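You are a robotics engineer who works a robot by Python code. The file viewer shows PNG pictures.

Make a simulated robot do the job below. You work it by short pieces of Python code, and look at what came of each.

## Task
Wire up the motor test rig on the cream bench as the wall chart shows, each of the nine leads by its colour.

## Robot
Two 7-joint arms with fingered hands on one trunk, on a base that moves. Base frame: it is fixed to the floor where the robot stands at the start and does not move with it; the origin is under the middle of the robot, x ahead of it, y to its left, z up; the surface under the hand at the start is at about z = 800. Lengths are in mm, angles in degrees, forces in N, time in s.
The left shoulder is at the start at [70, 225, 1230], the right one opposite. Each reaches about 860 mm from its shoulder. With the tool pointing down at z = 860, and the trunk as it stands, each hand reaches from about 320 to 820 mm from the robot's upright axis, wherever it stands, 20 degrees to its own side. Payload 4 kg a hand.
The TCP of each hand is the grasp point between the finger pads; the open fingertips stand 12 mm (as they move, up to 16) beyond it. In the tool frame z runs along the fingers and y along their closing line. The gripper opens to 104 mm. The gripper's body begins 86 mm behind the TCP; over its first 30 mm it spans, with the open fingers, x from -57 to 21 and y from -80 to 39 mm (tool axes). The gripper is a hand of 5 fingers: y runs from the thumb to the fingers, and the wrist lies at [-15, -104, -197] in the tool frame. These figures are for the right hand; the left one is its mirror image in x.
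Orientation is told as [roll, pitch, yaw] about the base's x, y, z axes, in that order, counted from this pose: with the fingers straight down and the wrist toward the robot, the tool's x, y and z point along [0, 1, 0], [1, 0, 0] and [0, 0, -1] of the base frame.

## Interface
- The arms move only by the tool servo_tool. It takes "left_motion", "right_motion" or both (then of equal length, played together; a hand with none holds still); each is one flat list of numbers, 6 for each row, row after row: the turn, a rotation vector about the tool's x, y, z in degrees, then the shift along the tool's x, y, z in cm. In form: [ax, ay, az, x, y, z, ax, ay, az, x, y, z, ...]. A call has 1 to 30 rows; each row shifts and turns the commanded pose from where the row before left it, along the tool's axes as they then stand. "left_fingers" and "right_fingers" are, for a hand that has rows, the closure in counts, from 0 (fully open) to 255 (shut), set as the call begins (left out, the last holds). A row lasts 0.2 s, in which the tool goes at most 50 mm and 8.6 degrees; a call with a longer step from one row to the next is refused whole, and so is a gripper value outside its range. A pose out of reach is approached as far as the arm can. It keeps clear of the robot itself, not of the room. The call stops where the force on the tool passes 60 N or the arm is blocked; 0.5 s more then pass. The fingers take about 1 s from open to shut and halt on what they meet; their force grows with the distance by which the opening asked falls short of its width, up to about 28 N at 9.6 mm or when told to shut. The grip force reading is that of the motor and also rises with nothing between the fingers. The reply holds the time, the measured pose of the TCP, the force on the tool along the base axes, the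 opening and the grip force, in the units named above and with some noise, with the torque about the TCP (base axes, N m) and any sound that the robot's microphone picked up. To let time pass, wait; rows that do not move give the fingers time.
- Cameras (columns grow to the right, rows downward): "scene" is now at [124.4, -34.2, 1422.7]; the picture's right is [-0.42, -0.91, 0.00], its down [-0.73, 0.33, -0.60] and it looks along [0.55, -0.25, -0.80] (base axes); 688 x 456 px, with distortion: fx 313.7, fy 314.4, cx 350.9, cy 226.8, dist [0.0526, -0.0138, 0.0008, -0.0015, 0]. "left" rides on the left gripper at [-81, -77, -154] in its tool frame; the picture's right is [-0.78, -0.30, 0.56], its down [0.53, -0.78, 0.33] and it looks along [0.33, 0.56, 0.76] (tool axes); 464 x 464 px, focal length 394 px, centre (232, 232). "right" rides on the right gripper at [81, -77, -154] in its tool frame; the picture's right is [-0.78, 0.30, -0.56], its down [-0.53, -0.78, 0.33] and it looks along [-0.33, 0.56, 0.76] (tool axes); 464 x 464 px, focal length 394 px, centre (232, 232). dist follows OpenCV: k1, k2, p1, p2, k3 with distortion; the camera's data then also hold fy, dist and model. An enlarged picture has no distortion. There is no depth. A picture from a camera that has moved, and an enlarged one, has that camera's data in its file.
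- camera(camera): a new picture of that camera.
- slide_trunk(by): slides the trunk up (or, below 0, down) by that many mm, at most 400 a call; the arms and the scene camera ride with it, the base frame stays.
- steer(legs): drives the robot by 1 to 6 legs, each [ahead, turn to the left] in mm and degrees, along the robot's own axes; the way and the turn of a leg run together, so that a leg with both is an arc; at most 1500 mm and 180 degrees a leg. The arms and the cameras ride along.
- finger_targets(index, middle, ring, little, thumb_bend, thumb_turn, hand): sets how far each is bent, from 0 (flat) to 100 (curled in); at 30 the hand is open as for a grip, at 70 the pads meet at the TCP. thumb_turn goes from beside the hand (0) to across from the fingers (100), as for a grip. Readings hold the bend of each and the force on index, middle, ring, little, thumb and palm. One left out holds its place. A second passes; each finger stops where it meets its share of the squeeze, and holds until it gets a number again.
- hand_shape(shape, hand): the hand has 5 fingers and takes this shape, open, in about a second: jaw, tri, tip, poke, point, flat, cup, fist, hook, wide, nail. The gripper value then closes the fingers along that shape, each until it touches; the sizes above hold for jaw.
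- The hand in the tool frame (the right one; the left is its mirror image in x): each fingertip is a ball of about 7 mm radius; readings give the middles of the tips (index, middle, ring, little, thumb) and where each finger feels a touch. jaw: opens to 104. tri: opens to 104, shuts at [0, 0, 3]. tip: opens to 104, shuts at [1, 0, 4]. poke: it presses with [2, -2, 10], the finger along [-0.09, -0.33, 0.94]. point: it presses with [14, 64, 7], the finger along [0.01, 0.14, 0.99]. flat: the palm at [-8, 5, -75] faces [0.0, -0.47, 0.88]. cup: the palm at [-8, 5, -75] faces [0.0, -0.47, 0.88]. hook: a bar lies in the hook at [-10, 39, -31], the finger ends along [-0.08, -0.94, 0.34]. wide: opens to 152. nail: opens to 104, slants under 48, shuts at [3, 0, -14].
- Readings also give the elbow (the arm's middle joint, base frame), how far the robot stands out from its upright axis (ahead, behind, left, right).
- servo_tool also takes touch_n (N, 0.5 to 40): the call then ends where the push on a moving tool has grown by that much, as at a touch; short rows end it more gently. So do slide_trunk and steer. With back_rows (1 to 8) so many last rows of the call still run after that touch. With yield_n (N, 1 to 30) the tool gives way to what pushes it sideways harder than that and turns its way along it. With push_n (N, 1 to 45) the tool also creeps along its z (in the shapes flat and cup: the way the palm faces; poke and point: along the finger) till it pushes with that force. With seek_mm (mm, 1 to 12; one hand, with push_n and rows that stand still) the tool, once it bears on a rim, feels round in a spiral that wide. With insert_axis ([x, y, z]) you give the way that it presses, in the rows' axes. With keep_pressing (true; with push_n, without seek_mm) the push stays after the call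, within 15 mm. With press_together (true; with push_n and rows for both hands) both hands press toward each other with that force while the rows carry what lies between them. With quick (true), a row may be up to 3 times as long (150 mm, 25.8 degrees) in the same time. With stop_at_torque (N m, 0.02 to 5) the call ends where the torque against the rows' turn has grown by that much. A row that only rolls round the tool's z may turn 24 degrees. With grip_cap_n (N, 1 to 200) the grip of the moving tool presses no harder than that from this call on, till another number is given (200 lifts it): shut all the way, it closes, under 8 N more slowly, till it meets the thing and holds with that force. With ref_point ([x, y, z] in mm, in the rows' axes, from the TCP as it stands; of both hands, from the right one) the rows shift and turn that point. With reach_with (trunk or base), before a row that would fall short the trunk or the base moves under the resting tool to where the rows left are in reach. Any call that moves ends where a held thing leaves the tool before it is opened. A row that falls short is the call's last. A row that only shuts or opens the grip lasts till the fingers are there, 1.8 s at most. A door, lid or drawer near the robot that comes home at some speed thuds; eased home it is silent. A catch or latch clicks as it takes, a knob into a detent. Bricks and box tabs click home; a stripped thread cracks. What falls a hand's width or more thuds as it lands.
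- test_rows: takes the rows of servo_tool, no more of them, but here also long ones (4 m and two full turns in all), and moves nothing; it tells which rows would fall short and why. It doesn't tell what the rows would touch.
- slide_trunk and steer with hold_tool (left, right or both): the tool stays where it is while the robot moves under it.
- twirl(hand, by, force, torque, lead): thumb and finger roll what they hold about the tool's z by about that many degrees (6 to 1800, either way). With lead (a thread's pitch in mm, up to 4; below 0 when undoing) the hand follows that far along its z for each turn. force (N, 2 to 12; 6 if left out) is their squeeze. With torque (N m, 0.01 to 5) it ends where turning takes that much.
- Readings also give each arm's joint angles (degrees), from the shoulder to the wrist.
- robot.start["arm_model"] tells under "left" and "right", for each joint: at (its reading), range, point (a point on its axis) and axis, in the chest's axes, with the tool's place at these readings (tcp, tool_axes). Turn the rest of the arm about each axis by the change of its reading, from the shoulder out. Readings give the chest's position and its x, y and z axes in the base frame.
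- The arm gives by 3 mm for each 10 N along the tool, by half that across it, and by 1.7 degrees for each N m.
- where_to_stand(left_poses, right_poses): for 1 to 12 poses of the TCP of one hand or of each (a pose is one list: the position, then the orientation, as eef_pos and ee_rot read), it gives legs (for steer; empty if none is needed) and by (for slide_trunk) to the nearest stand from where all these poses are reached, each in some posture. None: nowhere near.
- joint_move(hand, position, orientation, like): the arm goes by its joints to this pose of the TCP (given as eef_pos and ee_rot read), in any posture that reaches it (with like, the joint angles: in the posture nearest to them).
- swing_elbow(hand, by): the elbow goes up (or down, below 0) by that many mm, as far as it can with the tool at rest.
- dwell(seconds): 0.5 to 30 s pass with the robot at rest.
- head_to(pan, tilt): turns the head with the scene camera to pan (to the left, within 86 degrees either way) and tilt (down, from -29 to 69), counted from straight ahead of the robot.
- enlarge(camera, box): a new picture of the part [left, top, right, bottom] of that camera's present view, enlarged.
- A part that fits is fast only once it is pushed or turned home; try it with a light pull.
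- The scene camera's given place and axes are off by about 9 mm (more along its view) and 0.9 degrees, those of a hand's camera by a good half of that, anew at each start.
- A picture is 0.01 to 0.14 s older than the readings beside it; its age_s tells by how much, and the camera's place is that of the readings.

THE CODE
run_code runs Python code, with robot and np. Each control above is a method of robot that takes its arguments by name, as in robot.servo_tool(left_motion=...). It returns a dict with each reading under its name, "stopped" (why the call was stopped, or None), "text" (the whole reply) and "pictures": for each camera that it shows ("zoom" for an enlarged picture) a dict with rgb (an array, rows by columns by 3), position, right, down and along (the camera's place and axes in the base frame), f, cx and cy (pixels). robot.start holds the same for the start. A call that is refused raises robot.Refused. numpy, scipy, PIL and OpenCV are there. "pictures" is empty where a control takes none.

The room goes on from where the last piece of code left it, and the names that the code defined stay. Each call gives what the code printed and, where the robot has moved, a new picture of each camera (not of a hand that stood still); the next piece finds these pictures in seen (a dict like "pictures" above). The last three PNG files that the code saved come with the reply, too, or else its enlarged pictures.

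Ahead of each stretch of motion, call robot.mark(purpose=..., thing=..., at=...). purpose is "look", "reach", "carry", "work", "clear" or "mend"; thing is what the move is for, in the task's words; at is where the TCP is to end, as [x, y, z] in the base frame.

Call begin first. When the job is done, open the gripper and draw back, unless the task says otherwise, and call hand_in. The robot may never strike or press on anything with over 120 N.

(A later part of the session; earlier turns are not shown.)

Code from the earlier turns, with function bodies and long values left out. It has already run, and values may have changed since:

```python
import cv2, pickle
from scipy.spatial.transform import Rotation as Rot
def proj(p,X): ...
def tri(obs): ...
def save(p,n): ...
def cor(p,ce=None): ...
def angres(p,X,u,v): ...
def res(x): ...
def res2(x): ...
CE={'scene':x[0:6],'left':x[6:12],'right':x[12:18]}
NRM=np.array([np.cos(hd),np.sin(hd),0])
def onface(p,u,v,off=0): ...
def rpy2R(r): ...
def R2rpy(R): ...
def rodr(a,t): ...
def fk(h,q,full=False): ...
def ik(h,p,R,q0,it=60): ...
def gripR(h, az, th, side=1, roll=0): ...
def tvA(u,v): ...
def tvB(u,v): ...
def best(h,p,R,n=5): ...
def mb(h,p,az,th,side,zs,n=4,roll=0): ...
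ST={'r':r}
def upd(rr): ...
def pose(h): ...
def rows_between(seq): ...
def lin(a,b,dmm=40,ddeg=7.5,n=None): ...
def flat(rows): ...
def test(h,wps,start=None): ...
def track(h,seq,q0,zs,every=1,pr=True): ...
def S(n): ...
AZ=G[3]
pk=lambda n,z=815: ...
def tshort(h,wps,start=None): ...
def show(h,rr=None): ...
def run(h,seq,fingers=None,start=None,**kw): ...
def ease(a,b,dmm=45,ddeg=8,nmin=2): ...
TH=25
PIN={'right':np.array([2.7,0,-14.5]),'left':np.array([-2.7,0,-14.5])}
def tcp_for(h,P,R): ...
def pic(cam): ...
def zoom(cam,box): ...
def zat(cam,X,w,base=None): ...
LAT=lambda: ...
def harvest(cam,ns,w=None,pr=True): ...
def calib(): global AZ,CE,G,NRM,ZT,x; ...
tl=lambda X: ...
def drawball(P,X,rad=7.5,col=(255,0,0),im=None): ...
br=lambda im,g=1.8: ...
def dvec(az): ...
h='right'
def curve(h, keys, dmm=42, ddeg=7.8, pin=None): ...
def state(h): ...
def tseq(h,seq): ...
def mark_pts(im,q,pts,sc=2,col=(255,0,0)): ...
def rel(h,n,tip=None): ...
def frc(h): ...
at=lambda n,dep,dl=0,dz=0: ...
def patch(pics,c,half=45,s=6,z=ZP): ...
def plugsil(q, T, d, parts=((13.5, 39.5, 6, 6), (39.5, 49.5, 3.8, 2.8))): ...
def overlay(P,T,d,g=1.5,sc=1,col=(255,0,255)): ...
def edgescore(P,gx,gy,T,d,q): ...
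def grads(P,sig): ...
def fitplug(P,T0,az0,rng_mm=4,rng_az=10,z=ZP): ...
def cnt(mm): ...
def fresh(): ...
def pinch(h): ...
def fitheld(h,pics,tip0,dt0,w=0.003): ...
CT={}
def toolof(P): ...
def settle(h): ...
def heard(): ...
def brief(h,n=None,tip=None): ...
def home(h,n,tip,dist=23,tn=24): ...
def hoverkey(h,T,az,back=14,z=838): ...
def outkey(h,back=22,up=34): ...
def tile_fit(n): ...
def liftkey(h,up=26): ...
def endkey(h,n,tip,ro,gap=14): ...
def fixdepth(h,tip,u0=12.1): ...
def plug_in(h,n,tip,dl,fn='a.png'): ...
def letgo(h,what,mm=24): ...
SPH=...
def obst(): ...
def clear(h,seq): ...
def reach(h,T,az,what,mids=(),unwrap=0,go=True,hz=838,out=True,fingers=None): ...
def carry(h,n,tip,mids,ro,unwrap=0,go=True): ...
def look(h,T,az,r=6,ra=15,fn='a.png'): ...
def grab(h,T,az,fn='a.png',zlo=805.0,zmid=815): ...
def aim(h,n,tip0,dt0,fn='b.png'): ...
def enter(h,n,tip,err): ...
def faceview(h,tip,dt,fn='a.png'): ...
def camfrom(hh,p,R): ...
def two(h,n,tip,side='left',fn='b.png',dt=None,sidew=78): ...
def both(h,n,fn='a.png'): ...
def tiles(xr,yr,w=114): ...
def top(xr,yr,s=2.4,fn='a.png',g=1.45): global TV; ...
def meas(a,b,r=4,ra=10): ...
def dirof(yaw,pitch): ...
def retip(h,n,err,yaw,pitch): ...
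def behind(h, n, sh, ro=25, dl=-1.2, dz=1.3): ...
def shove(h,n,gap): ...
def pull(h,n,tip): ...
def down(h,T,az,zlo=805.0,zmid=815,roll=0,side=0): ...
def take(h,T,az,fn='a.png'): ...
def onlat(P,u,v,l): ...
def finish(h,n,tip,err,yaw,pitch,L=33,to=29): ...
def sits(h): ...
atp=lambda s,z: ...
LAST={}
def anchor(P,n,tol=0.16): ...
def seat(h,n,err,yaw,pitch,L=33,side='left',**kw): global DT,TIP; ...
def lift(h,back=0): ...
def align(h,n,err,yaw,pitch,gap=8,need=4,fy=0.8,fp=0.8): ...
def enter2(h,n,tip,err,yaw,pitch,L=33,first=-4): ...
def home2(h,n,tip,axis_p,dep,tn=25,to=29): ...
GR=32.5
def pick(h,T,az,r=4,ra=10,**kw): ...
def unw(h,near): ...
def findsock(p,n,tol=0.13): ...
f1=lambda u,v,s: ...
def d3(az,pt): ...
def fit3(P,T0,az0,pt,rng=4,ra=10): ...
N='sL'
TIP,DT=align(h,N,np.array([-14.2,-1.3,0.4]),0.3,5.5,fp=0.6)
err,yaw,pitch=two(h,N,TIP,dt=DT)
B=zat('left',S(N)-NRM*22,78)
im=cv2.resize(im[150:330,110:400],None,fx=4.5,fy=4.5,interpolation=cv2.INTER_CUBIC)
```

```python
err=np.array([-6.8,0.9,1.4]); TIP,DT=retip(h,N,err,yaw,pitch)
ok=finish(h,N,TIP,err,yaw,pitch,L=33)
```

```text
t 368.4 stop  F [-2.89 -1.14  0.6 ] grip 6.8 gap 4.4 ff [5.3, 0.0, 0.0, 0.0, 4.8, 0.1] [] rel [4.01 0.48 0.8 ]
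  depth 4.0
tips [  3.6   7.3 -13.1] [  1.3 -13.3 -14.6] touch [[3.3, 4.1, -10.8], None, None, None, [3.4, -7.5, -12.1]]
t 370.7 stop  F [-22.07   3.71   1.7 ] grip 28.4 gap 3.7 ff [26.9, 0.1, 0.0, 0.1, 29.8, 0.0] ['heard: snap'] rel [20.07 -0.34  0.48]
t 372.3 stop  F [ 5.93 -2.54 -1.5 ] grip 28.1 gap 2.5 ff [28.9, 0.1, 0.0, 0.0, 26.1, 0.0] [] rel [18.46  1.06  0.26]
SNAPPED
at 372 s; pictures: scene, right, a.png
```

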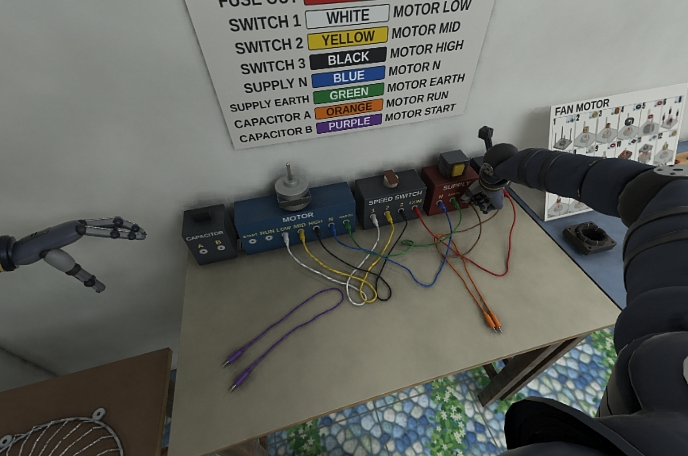

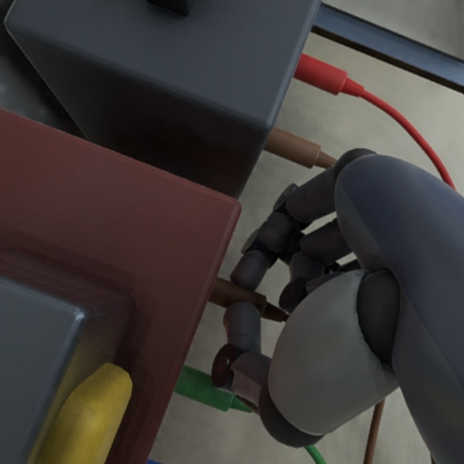

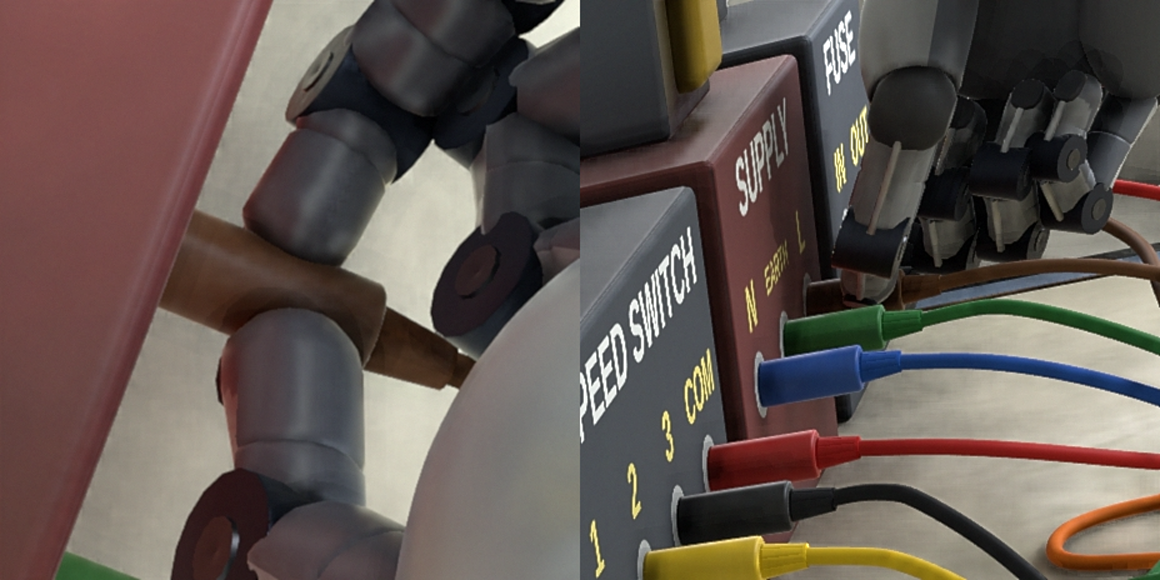

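```python
R0=np.array([[0,1,0],[1,0,0],[0,0,-1.]]).T
def eul(R): return Rot.from_matrix(R@R0.T).as_euler('xyz',degrees=True)
p,R=pose(h); print(eul(R),ST['r']['right_ee_rot'],ST['r']['stands out'],ST['r']['trunk travel left (down, up)'])
def fp(hh,n,ro,d=8):
    p,R=tcp_for(hh,S(n)-NRM*d,gripR(hh,AZ,25,1,ro)); return np.r_[p,eul(R)].round(1).tolist()
for lst in ([('RUN',-13)],[('START',-13)],[('cA',25)],[('cA',35)],[('cB',25)],[('cB',30)],[('RUN',-13),('START',-13),('cA',28),('cB',26)]):
    o=robot.where_to_stand(right_poses=[fp('right',*a) for a in lst]); print(lst,o['text'][:300])
for lst in ([('RUN',-24)],[('START',-24)],[('cA',-24)],[('cB',-10)],[('cB',13)]):
    o=robot.where_to_stand(left_poses=[fp('left',*a) for a in lst]); print('left',lst,o['text'][:300])
A=zat('scene',np.array([305,-432,806.]),45); save(cv2.resize(br(A['rgb'],1.3),None,fx=1.5,fy=1.5),'b.png')
img=top((220,720),(-720,180),s=1.9,fn='a.png')
```

```text
[ 21.6  24.  -97.7] [21.6, 24.0, -97.7] [717.0, 270.0, 489.0, 644.0] [-728.0, 212.0]
[('RUN', -13)] legs: [[75.0, 0.0], [0.0, 15.0]]
by: -200.0
[('START', -13)] legs: [[0.0, -90.0], [-75.0, 0.0], [0.0, 120.0]]
by: -100.0
[('cA', 25)] legs: [[75.0, 0.0], [0.0, 30.0]]
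by: 0.0
[('cA', 35)] legs: [[75.0, 0.0], [0.0, 15.0]]
by: -100.0
[('cB', 25)] legs: [[75.0, 0.0], [0.0, 15.0]]
by: -100.0
[('cB', 30)] legs: [[75.0, 0.0], [0.0, 15.0]]
by: -100.0
[('RUN', -13), ('START', -13), ('cA', 28), ('cB', 26)] legs: [[0.0, -90.0], [-75.0, 0.0], [0.0, 120.0]]
by: -100.0
left [('RUN', -24)] legs: [[0.0, -45.0], [106.1, 0.0], [0.0, 45.0]]
by: 0.0
left [('START', -24)] legs: [[0.0, -45.0], [106.1, 0.0], [0.0, 45.0]]
by: 0.0
left [('cA', -24)] legs: [[75.0, 0.0]]
by: 0.0
left [('cB', -10)] legs: [[0.0, -45.0], [106.1, 0.0], [0.0, 45.0]]
by: 0.0
left [('cB', 13)] legs: [[0.0, -45.0], [106.1, 0.0], [0.0, 45.0]]
by: -100.0
at 372 s; pictures: scene, b.png, a.png
```

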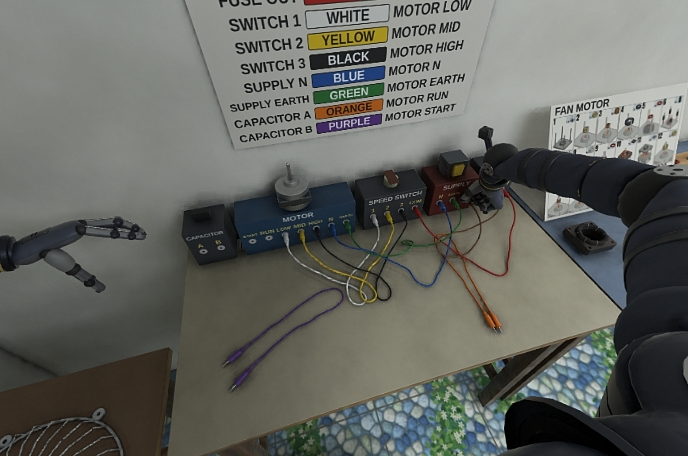

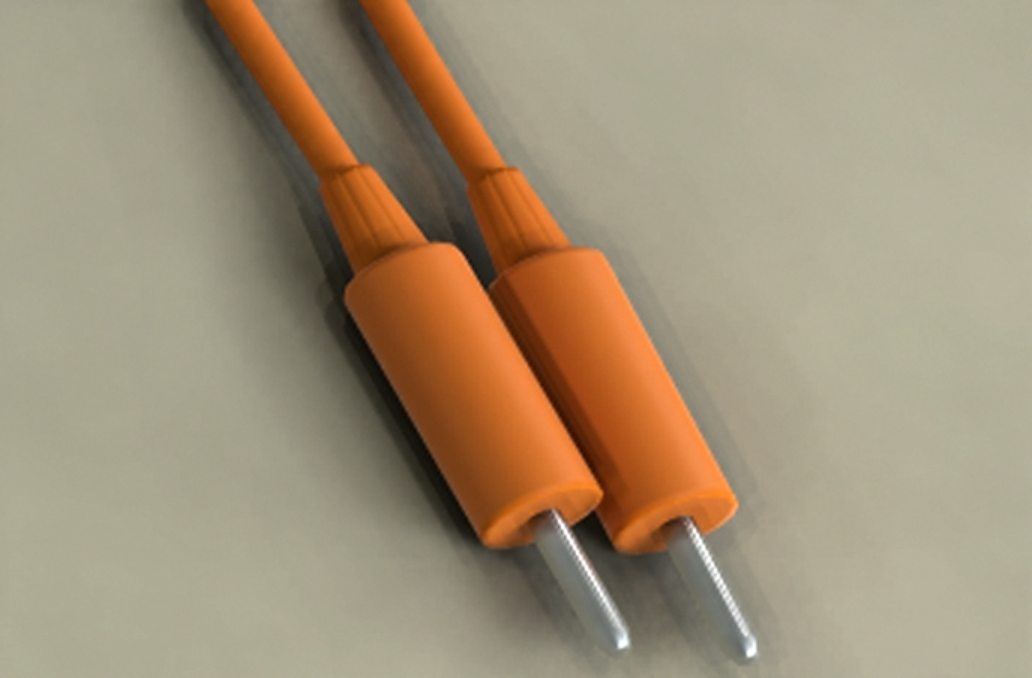

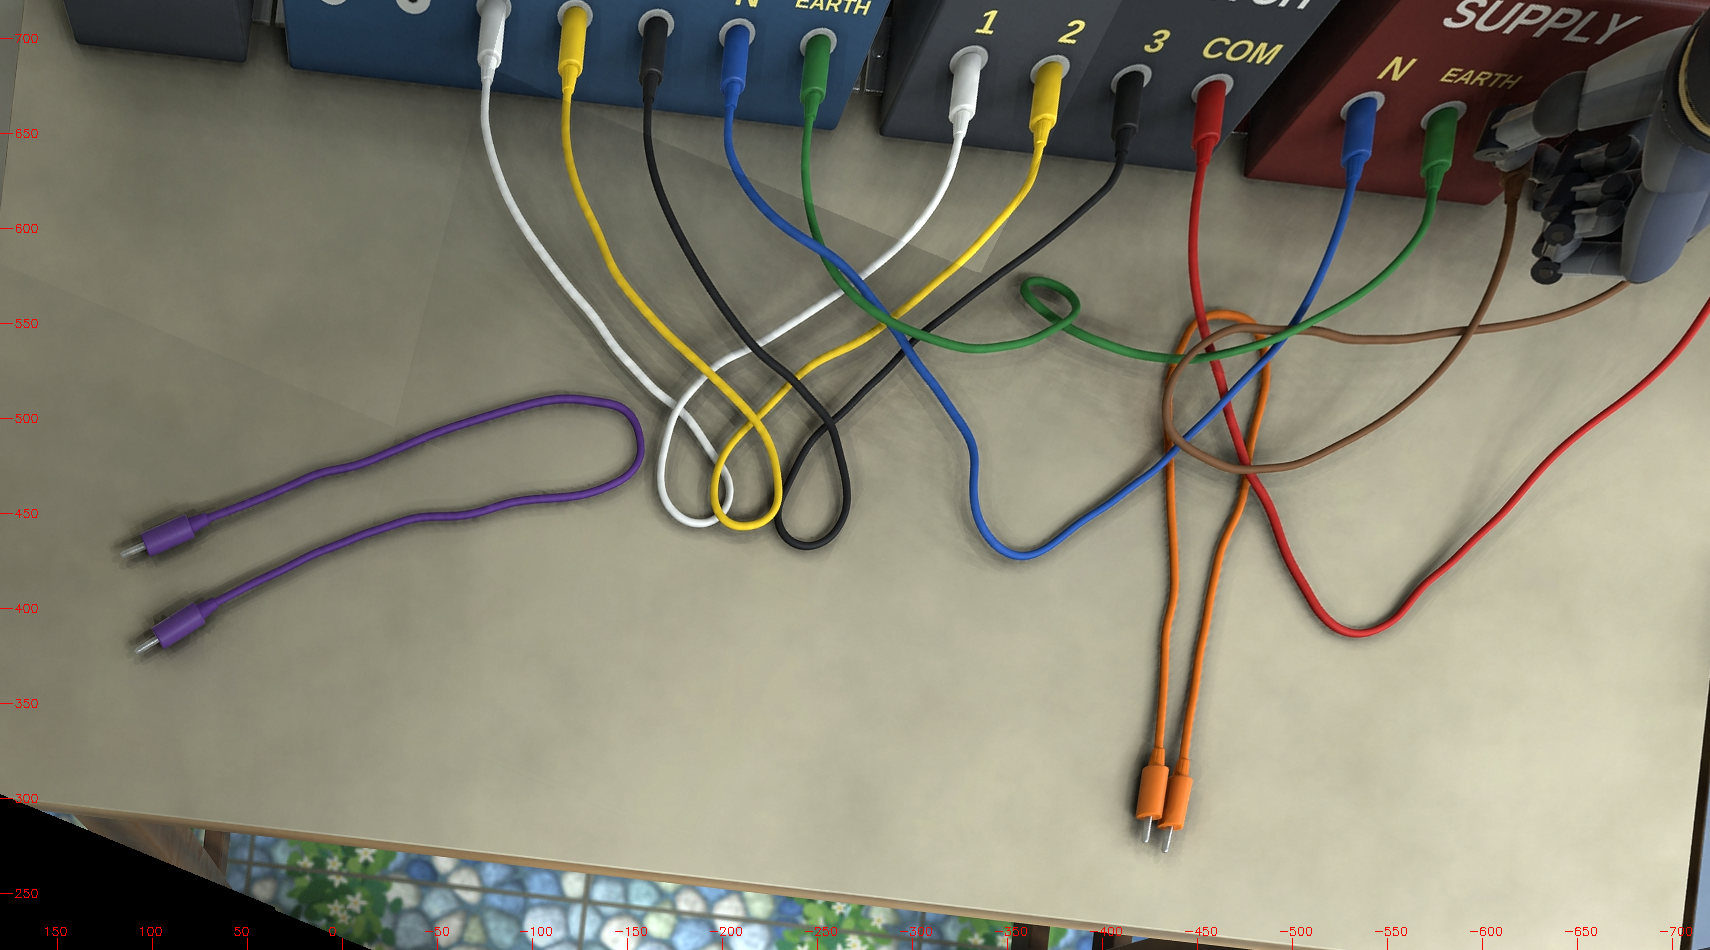

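```python
def tt(hh,n,ro,via):
    e=tcp_for(hh,S(n)-NRM*7,gripR(hh,AZ,25,1,ro))
    t=test(hh,via+[e]); print(hh,n,ro,'|',t[:420].replace('\n',' / ')); print()
vr=[tcp_for('right',[520,-400,900],gripR('right',AZ,25,1,10))]
for a in (('RUN',-13),('START',-13),('cA',45),('cA',38),('cB',38),('cB',30)): tt('right',*a,vr)
vl=[tcp_for('left',[560,150,900],gripR('left',AZ,25,1,-10))]
for a in (('RUN',-24),('START',-24),('cB',-24),('cA',-24),('cB',13)): tt('left',*a,vl)
print(ST['r']['left_joint angles'],ST['r']['right_joint angles'],CE,CT)
```

```text
right RUN -13 | right hand would fall short: row 2 (row 2: the arm is stretched; short by 35.0 mm and 2.0 degrees; the last pose is in reach with the trunk moved by -150.0 mm; with reach_with the robot looks for a place from which the rows are in reach) / right fingertips at the last pose, as now bent (base frame): [[671.0, -45.0, 847.0], [643.0, -22.0, 881.0], [625.0, -19.0, 880.0], [613.0, -17.0, 879.0], [669.0, -26.0, 844.0]]

right START -13 | right hand would fall short: row 2 (row 2: the arm would meet the robot's body; short by 63.0 mm and 4.0 degrees; no clear posture reaches the last pose from here; it does with the base 100.0 mm ahead and 0.0 to the left and the trunk moved by -150.0; with reach_with the robot looks for a place from which the rows are in reach) / right fingertips at the last pose, as now bent (base frame): [[676.0, -5.0, 847.0], [647.0

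right cA 45 | right hand would fall short: row 2 (row 2: the arm would meet the robot's body; short by 4.0 mm and 0.0 degrees; the last pose is in reach with the trunk moved by -50.0 mm; with reach_with the robot looks for a place from which the rows are in reach) / right fingertips at the last pose, as now bent (base frame): [[690.0, 112.0, 839.0], [657.0, 97.0, 874.0], [639.0, 101.0, 874.0], [628.0, 104.0, 874.0], [687.0, 125.0, 8

right cA 38 | right hand would fall short: row 2 (row 2: the arm would meet the robot's body; short by 25.0 mm and 1.0 degrees; the last pose is in reach with the trunk moved by -100.0 mm; with reach_with the robot looks for a place from which the rows are in reach) / right fingertips at the last pose, as now bent (base frame): [[690.0, 112.0, 840.0], [657.0, 101.0, 876.0], [639.0, 104.0, 876.0], [628.0, 107.0, 876.0], [687.0, 126.0

right cB 38 | every row is in reach / right fingertips at the last pose, as now bent (base frame): [[685.0, 72.0, 840.0], [653.0, 61.0, 876.0], [635.0, 65.0, 876.0], [623.0, 67.0, 876.0], [683.0, 86.0, 853.0]]

right cB 30 | right hand would fall short: row 2 (row 2: the arm is stretched; short by 11.0 mm and 0.0 degrees; the last pose is in reach with the trunk moved by -50.0 mm; with reach_with the robot looks for a place from which the rows are in reach) / right fingertips at the last pose, as now bent (base frame): [[685.0, 71.0, 841.0], [653.0, 65.0, 879.0], [635.0, 69.0, 879.0], [624.0, 72.0, 878.0], [683.0, 87.0, 852.0]]

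left RUN -24 | every row is in reach / left fingertips at the last pose, as now bent (base frame): [[687.0, 12.0, 810.0], [672.0, 11.0, 802.0], [655.0, 12.0, 799.0], [634.0, 17.0, 810.0], [669.0, -94.0, 857.0]]

left START -24 | every row is in reach / left fingertips at the last pose, as now bent (base frame): [[692.0, 51.0, 810.0], [677.0, 51.0, 802.0], [660.0, 52.0, 799.0], [639.0, 56.0, 810.0], [674.0, -55.0, 856.0]]

left cB -24 | every row is in reach / left fingertips at the last pose, as now bent (base frame): [[701.0, 125.0, 810.0], [685.0, 124.0, 802.0], [668.0, 126.0, 799.0], [647.0, 130.0, 810.0], [682.0, 19.0, 856.0]]

left cA -24 | every row is in reach / left fingertips at the last pose, as now bent (base frame): [[705.0, 165.0, 810.0], [690.0, 164.0, 802.0], [673.0, 165.0, 799.0], [652.0, 170.0, 810.0], [687.0, 59.0, 856.0]]

left cB 13 | every row is in reach / left fingertips at the last pose, as now bent (base frame): [[702.0, 137.0, 846.0], [687.0, 142.0, 839.0], [671.0, 146.0, 836.0], [649.0, 143.0, 845.0], [683.0, 25.0, 819.0]]

[64.1, 31.0, -55.5, 28.1, 131.5, -84.9, -75.2] [70.5, 60.1, -96.3, 56.3, -105.3, 50.3, -64.4] {'scene': array([  4.64,  -1.35, -13.17,   0.85,   0.1 ,   0.62]), 'left': array([ 2.55, -2.16, -0.22, -0.34,  0.45, -0.1 ]), 'right': array([ 1.55,  0.64,  5.41, -0.66, -0.33, -0.18])} {'right': (array([  81.7 ,  -77.03, -154.23]), array([[-0.78, -0.54, -0.33],
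       [ 0.3 , -0.78,  0.56],
       [-0.56,  0.33,  0.76]])), 'left': (array([ -81.5 ,  -77.67, -155.86]), array([[-0.78,  0.53,  0.33],
       [-0.29, -0.78,  0.56],
       [ 0.56,  0.33,  0.76]]))}
at 372 s; pictures: scene
```

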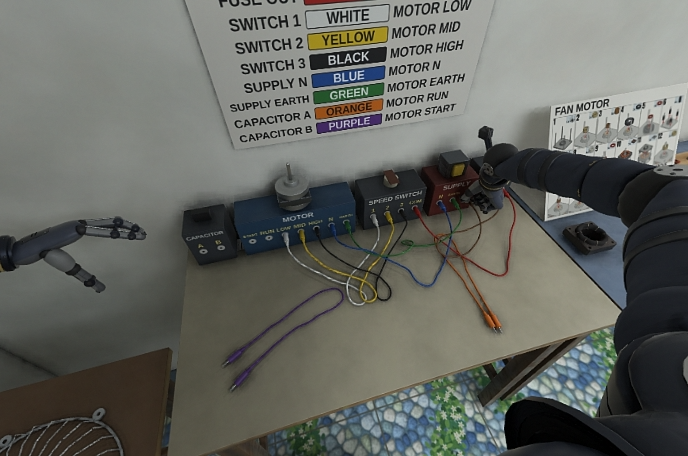

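```python
hk=(np.array([379,-445,832.]),-95,5,-8)
seq=curve(h,[state(h),outkey(h),(np.array([495,-535,892.]),-45,18,8),hk])
Rs=gripR(h,-95,5,1,-8); a=tcp_for(h,[379,-445,807],Rs); b=tcp_for(h,[385,-365,807],Rs)
t=tseq(h,seq+[a,b]); print(t,len(seq),clear(h,seq[2:]))
if t=='ok':
    letgo(h,'brown lead',20)
    seq=curve(h,[state(h),outkey(h),(np.array([495,-535,892.]),-45,18,8),hk])
    robot.mark(purpose='reach',thing='orange lead',at=a[0].round(1).tolist()); run(h,seq); brief(h)
    A=pic(h); im=cv2.resize(br(A['rgb'],1.3),None,fx=2,fy=2,interpolation=cv2.INTER_CUBIC); im=np.ascontiguousarray(im)
    mark_pts(im,cor(A),[[x,-445-0.087*(x-379),801.8] for x in (330,350,370,390,410)],2,(0,0,255)); save(im,'a.png')
```

```text
ok 16 {}
t 378.5 stop  F [-0.7  -0.08 -0.2 ] grip 0.0 gap 20.6 ff [0.1, 0.0, 0.0, 0.1, 0.1, 0.1] [] rel
at 378 s; pictures: scene, right, a.png
```

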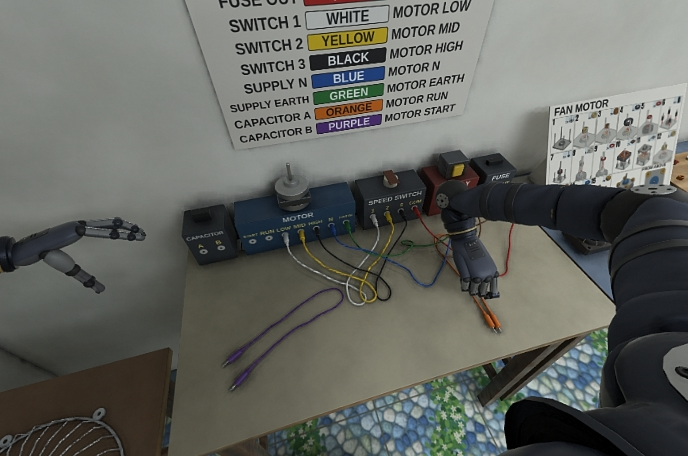

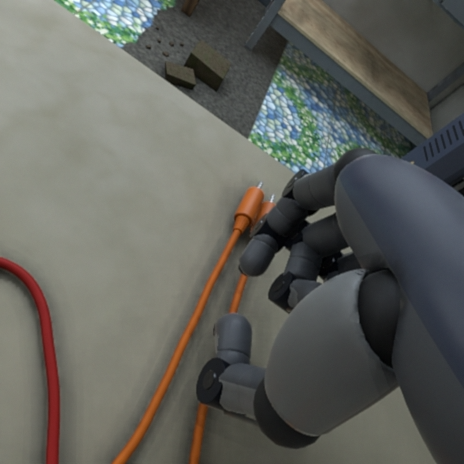

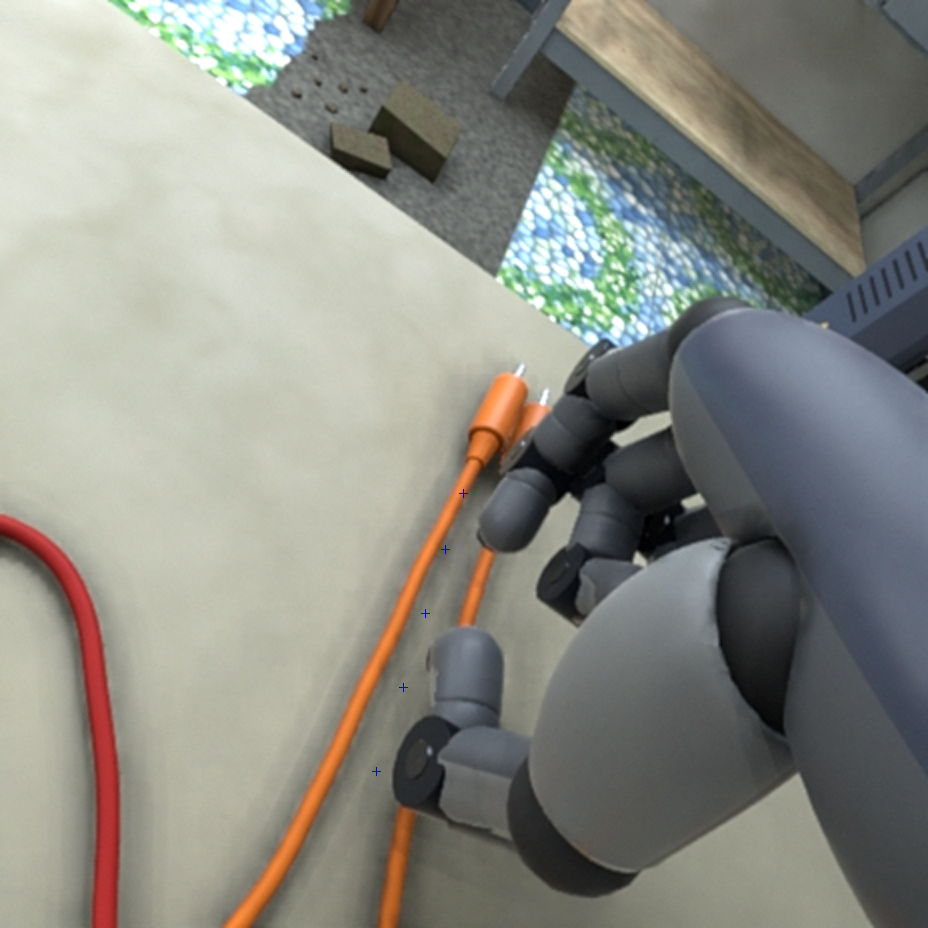

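```python
p,R=pose(h)
a=tcp_for(h,[381,-442.3,815],Rs); b=tcp_for(h,[381,-442.3,805],Rs)
run(h,lin((p,R),a,9,4),fingers=cnt(6)); run(h,lin(a,b,2.5),start=a,touch_n=2.5); brief(h)
p,R=pose(h); z=[(p+R@np.array(ST['r'][h+'_fingertips'][i])) for i in (0,4)]; print(np.round(z,1))
if min(z[0][2],z[1][2])<809.5:
    c=(p+np.array([3,80,0.2]),R)
    robot.mark(purpose='work',thing='orange lead',at=c[0].round(1).tolist())
    run(h,lin((p,R),c,16)); brief(h)
img=top((220,560),(-560,-220),s=3,fn='a.png')
```

```text
t 380.8 stop stopped in row 3 (right hand): the force on the tool changed F [0.68 0.18 1.3 ] grip 0.1 gap 5.9 ff [0.0, 0.0, 0.0, 0.0, 0.1, 0.0] [] rel 
[[ 370.5 -440.8  809.8]
 [ 390.9 -441.3  809.2]]
t 382.4 stop  F [ 0.44 -0.35  0.1 ] grip 0.0 gap 6.0 ff [0.1, 0.1, 0.0, 0.0, 0.0, 0.0] [] rel
at 383 s; pictures: scene, right, a.png
```

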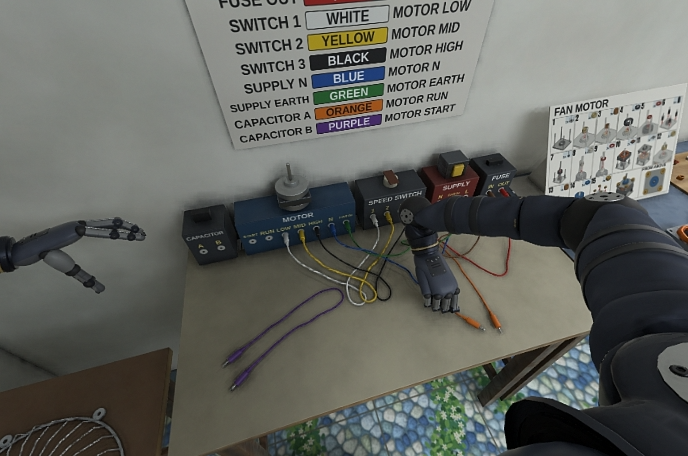

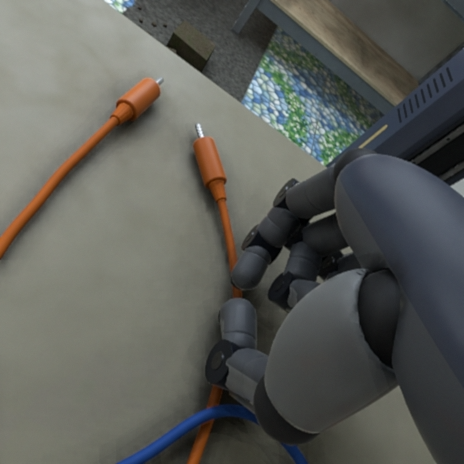

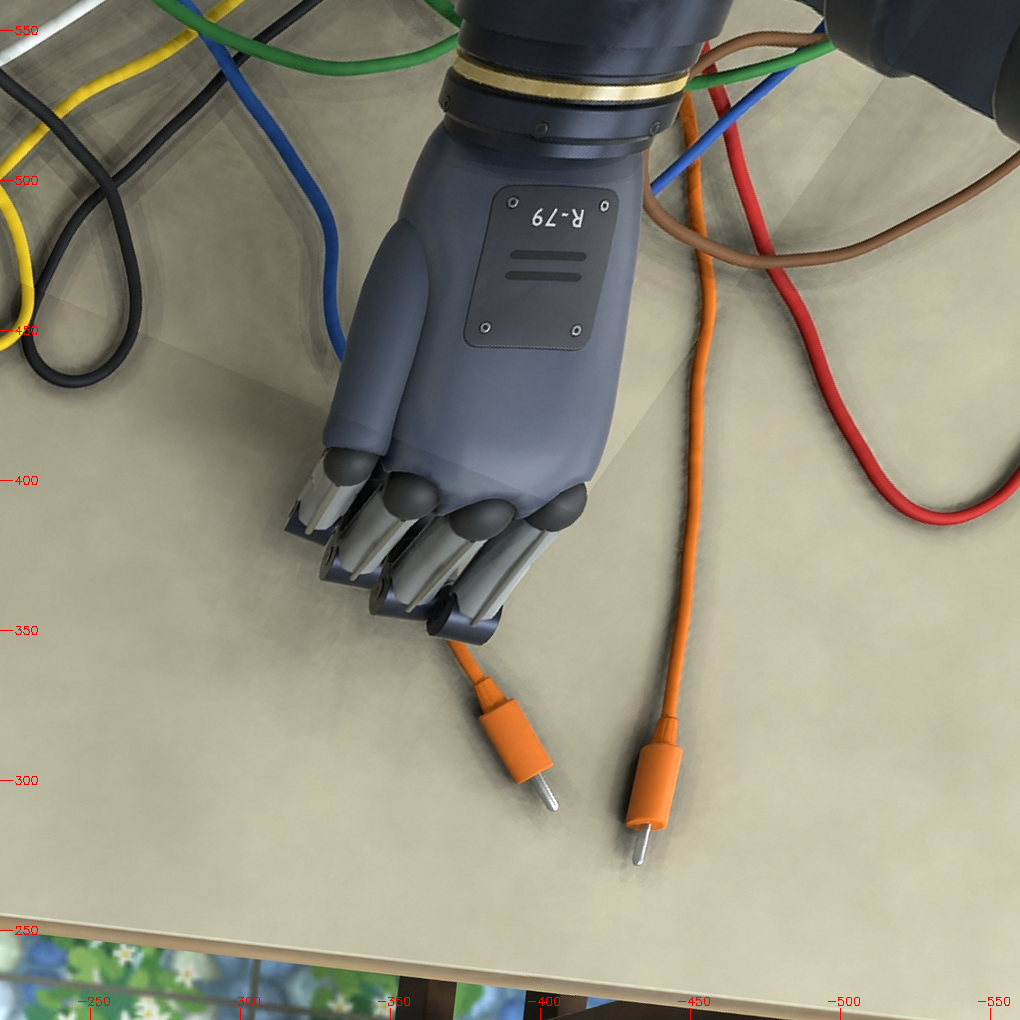

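```python
T,az,img=meas((556,808),(483,679)); save(img,'b.png')
def tl(P,az_,via_az):
    vv=[tcp_for('left',[540,120,930],gripR('left',via_az,25)),tcp_for('left',[P[0],P[1],850],gripR('left',az_,25)),tcp_for('left',[P[0],P[1],807],gripR('left',az_,25)),
        tcp_for('left',[P[0]+30,P[1]+60,880],gripR('left',az_+30,25)),tcp_for('left',[520,-100,890],gripR('left',-30,25,1,-10)),tcp_for('left',S('RUN')-NRM*7,gripR('left',AZ,25,1,-24))]
    print(P,az_,tshort('left',vv))
for P in ((410,-270),(370,-300),(340,-250),(420,-200),(330,-400)):
    for a_ in (-140,-125,-110,-90): tl(P,a_,-110)
```

```text
[ 289.35 -403.77  805.8 ] -150.2
(410, -270) -140 ok
(410, -270) -125 ok
(410, -270) -110 ok
(410, -270) -90 ok
(370, -300) -140 ok
(370, -300) -125 ok
(370, -300) -110 ok
(370, -300) -90 row 2: the arm would meet the robot's body; short by 24.0 mm and 1.0
(340, -250) -140 ok
(340, -250) -125 ok
(340, -250) -110 ok
(340, -250) -90 ok
(420, -200) -140 ok
(420, -200) -125 ok
(420, -200) -110 ok
(420, -200) -90 ok
(330, -400) -140 row 2: the arm would meet the robot's body; short by 67.0 mm and 4.0
(330, -400) -125 row 2: the arm would meet the robot's body; short by 76.0 mm and 2.0
(330, -400) -110 row 2: the arm would meet the robot's body; short by 93.0 mm and 0.0
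(330, -400) -90 row 2: the arm would meet the robot's body; short by 124.0 mm and 4.0
at 383 s; pictures: scene, b.png
```

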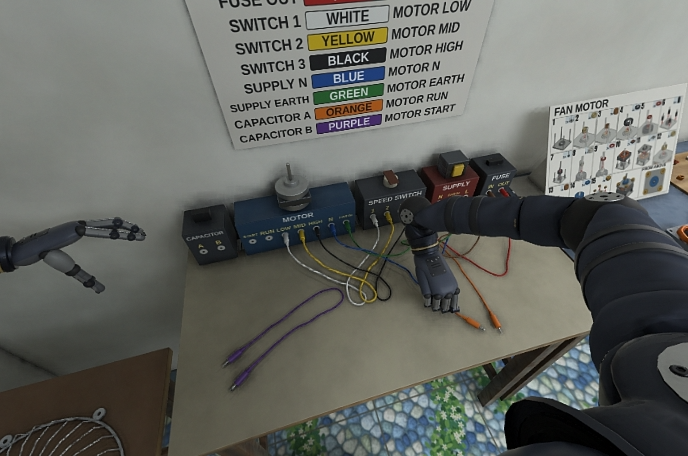

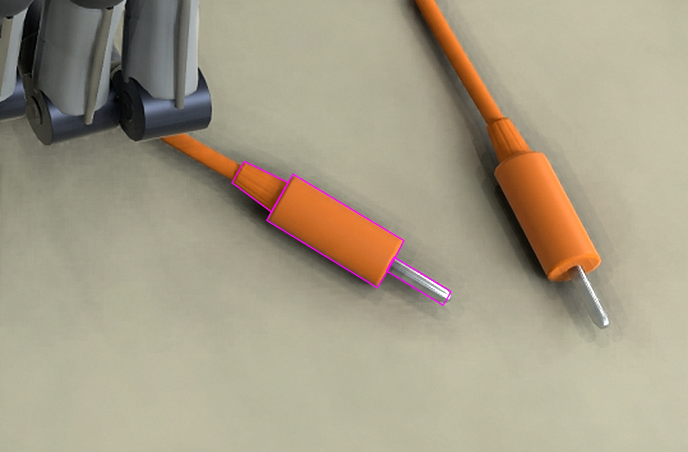

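```python
JOB='orange lead into CAPACITOR A'; N='cA'
pl,Rl=pose('left'); LF=[pl+Rl@np.array(f) for f in ST['r']['left_fingertips']]; print(np.round(LF))
pe,Re=tcp_for(h,S('cA')-NRM*10,gripR(h,AZ,25,1,48))
print({k:round(min(np.linalg.norm(pe+Re@np.array(c)-f) for f in LF)-r_-7) for k,(c,r_) in SPH.items()})
p,R=pose(h); P0=p+R@PIN[h]
seq=curve(h,[(P0,-95,5,-8),(P0+[-4,-2,22],-100,8,-6),hoverkey(h,T,az)])
fin=tcp_for(h,T-GR*dvec(az),gripR(h,az,TH)); t=tseq(h,seq+[fin]); print(t,len(seq))
TIP=None
if t=='ok':
    robot.mark(purpose='reach',thing='orange lead',at=fin[0].round(1).tolist()); run(h,seq,fingers=cnt(24)); brief(h)
    TIP=pick(h,T,az)
```

```text
[[658. 193. 975.]
 [673. 197. 968.]
 [689. 204. 967.]
 [704. 221. 974.]
 [611. 285. 919.]]
{'wrist': 81, 'flange': 60, 'camera': 129, 'knuckle': 172, 'backhand': 138, 'thumb': 71, 'little': 152}
ok 10
t 385.5 stop  F [ 0.95 -0.39  0.2 ] grip 0.1 gap 22.9 ff [0.0, 0.0, 0.0, 0.0, 0.1, 0.1] [] rel 
plug [ 287.31 -402.16  805.8 ] -155.4 moved [-2.04  1.6 ] -5.1
t 388.0 stop stopped in row 4 (right hand): the force on the tool changed F [-0.63  0.23  1.1 ] grip 0.1 gap 24.5 ff [0.3, 0.0, 0.1, 0.0, 0.4, 0.1] [] rel 
pinch at [ 316.5  -387.23  808.13] want [ 316.85 -388.62  805.8 ] tips z [807.8 808.9]
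t 389.7 stop  F [-0.44  0.35  3.2 ] grip 4.6 gap 7.4 ff [4.9, 0.1, 0.0, 0.0, 4.4, 0.0] [] rel 
tip in hand [32.09 -2.9   1.61] [ 0.9  -0.02  0.43]
tips [  4.3   9.4 -13.4] [  3.  -13.1 -16.3] touch [[2.9, 6.0, -10.4], None, None, None, [2.3, -8.2, -13.1]]
t 390.8 stop  F [-0.7  -0.08 -1.  ] grip 3.2 gap 6.1 ff [4.0, 0.0, 0.0, 0.0, 4.0, 0.0] [] rel 
tips [  2.8   9.3 -13.6] [  3.3 -13.5 -14.5] touch [[3.0, 4.5, -12.9], None, None, None, [2.0, -7.4, -14.4]]
at 391 s; pictures: scene, right, c.png, a.png
```

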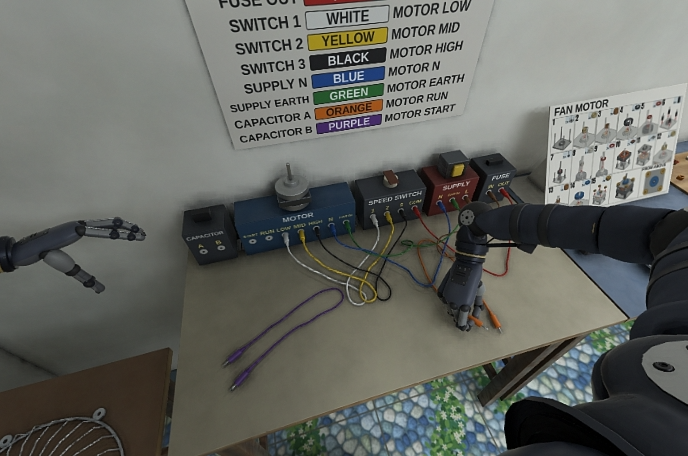

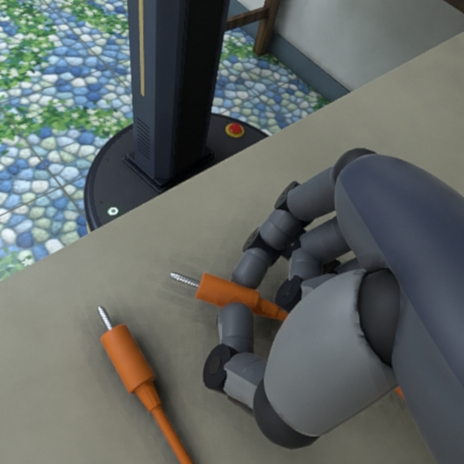

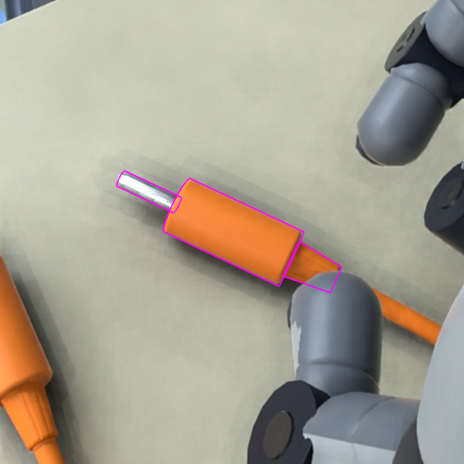

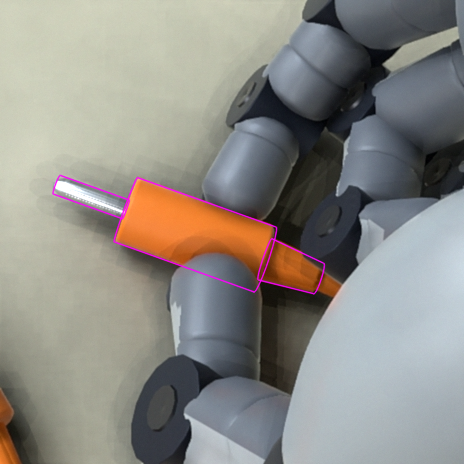

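```python
s0=list(state(h))
k1=[(np.array([350,-370,868.]),-112,25,0),(np.array([380,-320,882.]),-45,25,0),(np.array([395,-220,888.]),15,25,3),(np.array([440,-80,895.]),42,25,12)]
k2=[(np.array([560,55,890.]),28,25,36),endkey(h,N,TIP,50)]
full=curve(h,[s0]+k1+k2); t=tseq(h,full+[(full[-1][0]+NRM*40,full[-1][1])]); print(t,len(full),clear(h,full),clear(h,[(full[-1][0]+NRM*33,full[-1][1])]))
if t=='ok':
    seq=curve(h,[s0]+k1,dmm=38); run(h,seq); brief(h); sits(h)
    img=top((220,720),(-720,180),s=1.9,fn='a.png')
```

```text
ok 38 {} {'knuckle': 13, 'thumb': 17}
t 396.9 stop  F [-0.05  0.4  -0.8 ] grip 2.9 gap 6.5 ff [3.4, 0.0, 0.0, 0.0, 3.0, 0.0] [] rel 
tips [  4.2   9.4 -13.4] [  1.2 -13.5 -15.3] touch [[1.9, 3.8, -11.8], None, None, None, [1.7, -7.4, -12.8]]
at 397 s; pictures: scene, right, a.png
```

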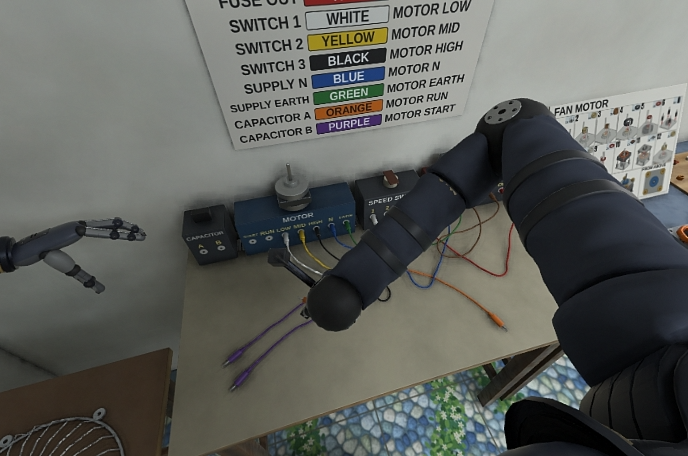

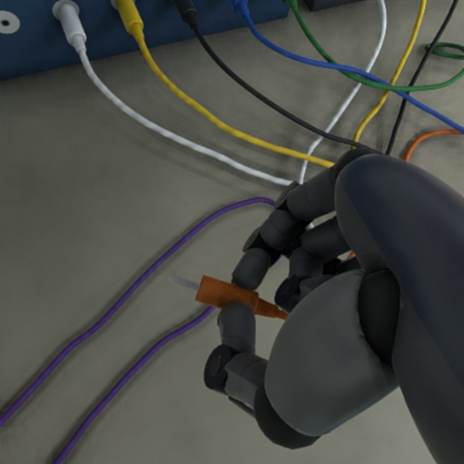

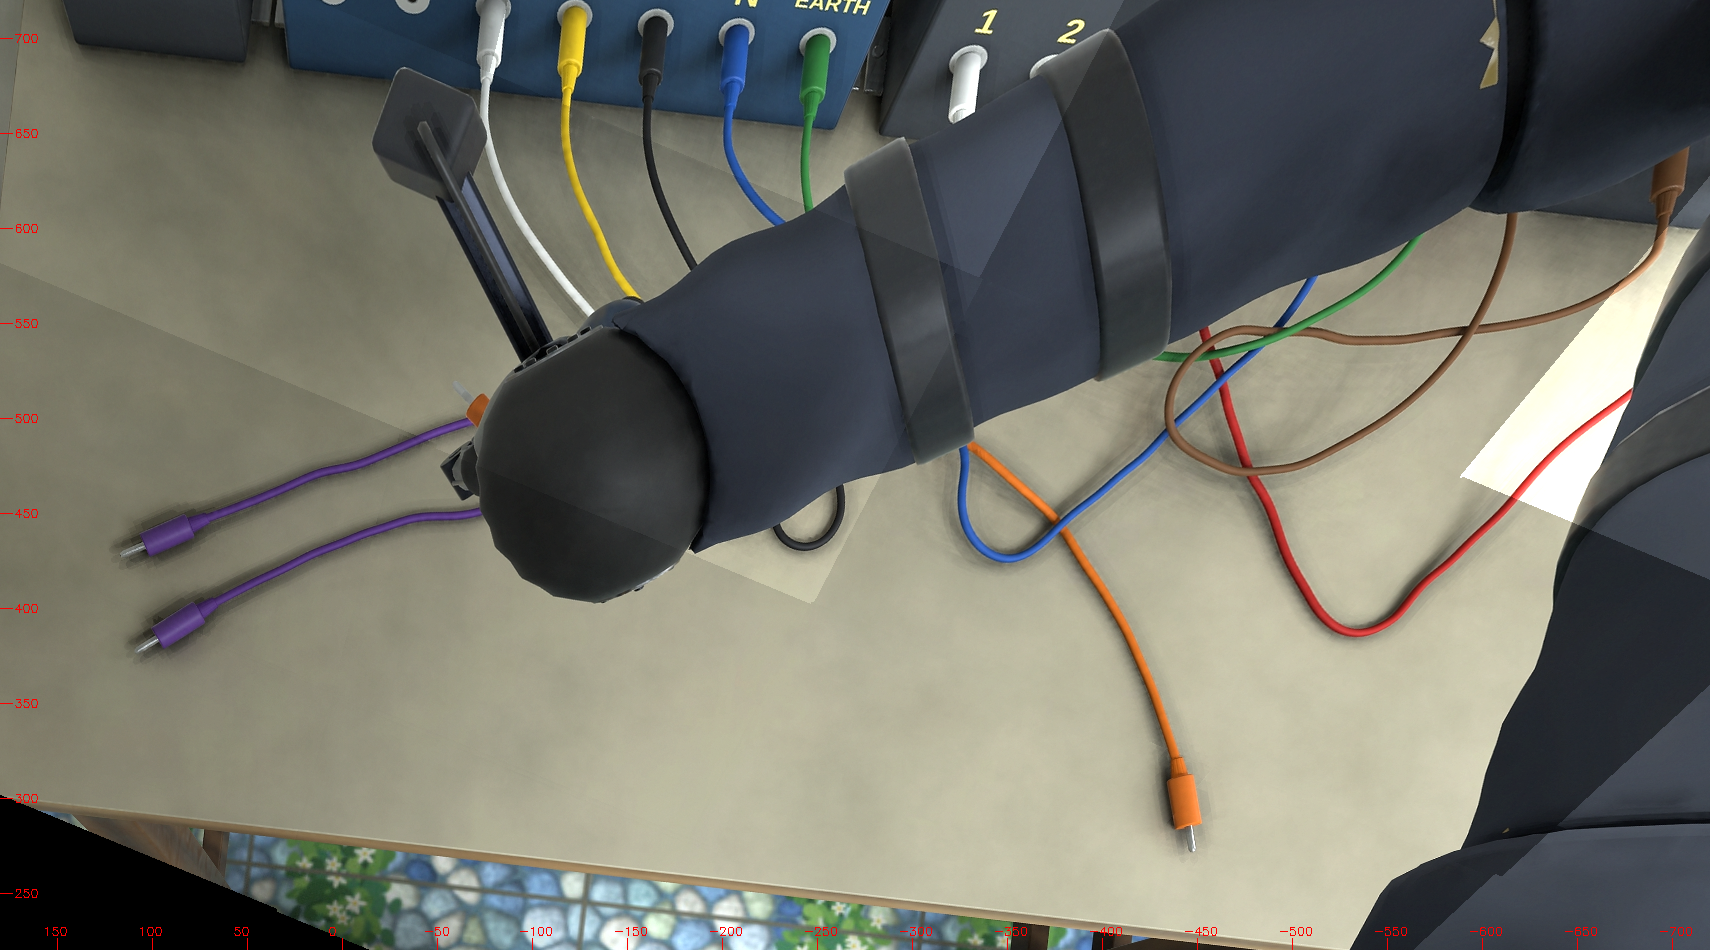

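```python
s0=list(state(h))
k1=[(np.array([425,10,890.]),50,25,20),(np.array([430,85,888.]),50,25,28)]
k2=[(np.array([560,115,885.]),22,25,42),endkey(h,N,TIP,50)]
full=curve(h,[s0]+k1+k2); t=tseq(h,full+[(full[-1][0]+NRM*40,full[-1][1])]); print(t,len(full),clear(h,full))
print(min(np.linalg.norm(pe+Re@np.array(c)-f)-r_-7 for pe,Re in full for k,(c,r_) in SPH.items() for f in LF))
if t=='ok':
    seq=curve(h,[s0]+k1,dmm=36); run(h,seq); brief(h); sits(h)
    img=top((220,720),(-720,180),s=1.9,fn='a.png')
```

```text
ok 14 {}
77.05135880306365
t 399.1 stop  F [-0.05  0.4  -0.6 ] grip 2.7 gap 6.5 ff [3.2, 0.0, 0.1, 0.0, 2.8, 0.0] [] rel 
tips [  4.2   9.4 -13.4] [  1.2 -13.5 -15.3] touch [[1.7, 4.4, -12.4], None, None, None, [2.0, -7.5, -13.5]]
at 399 s; pictures: scene, right, a.png
```

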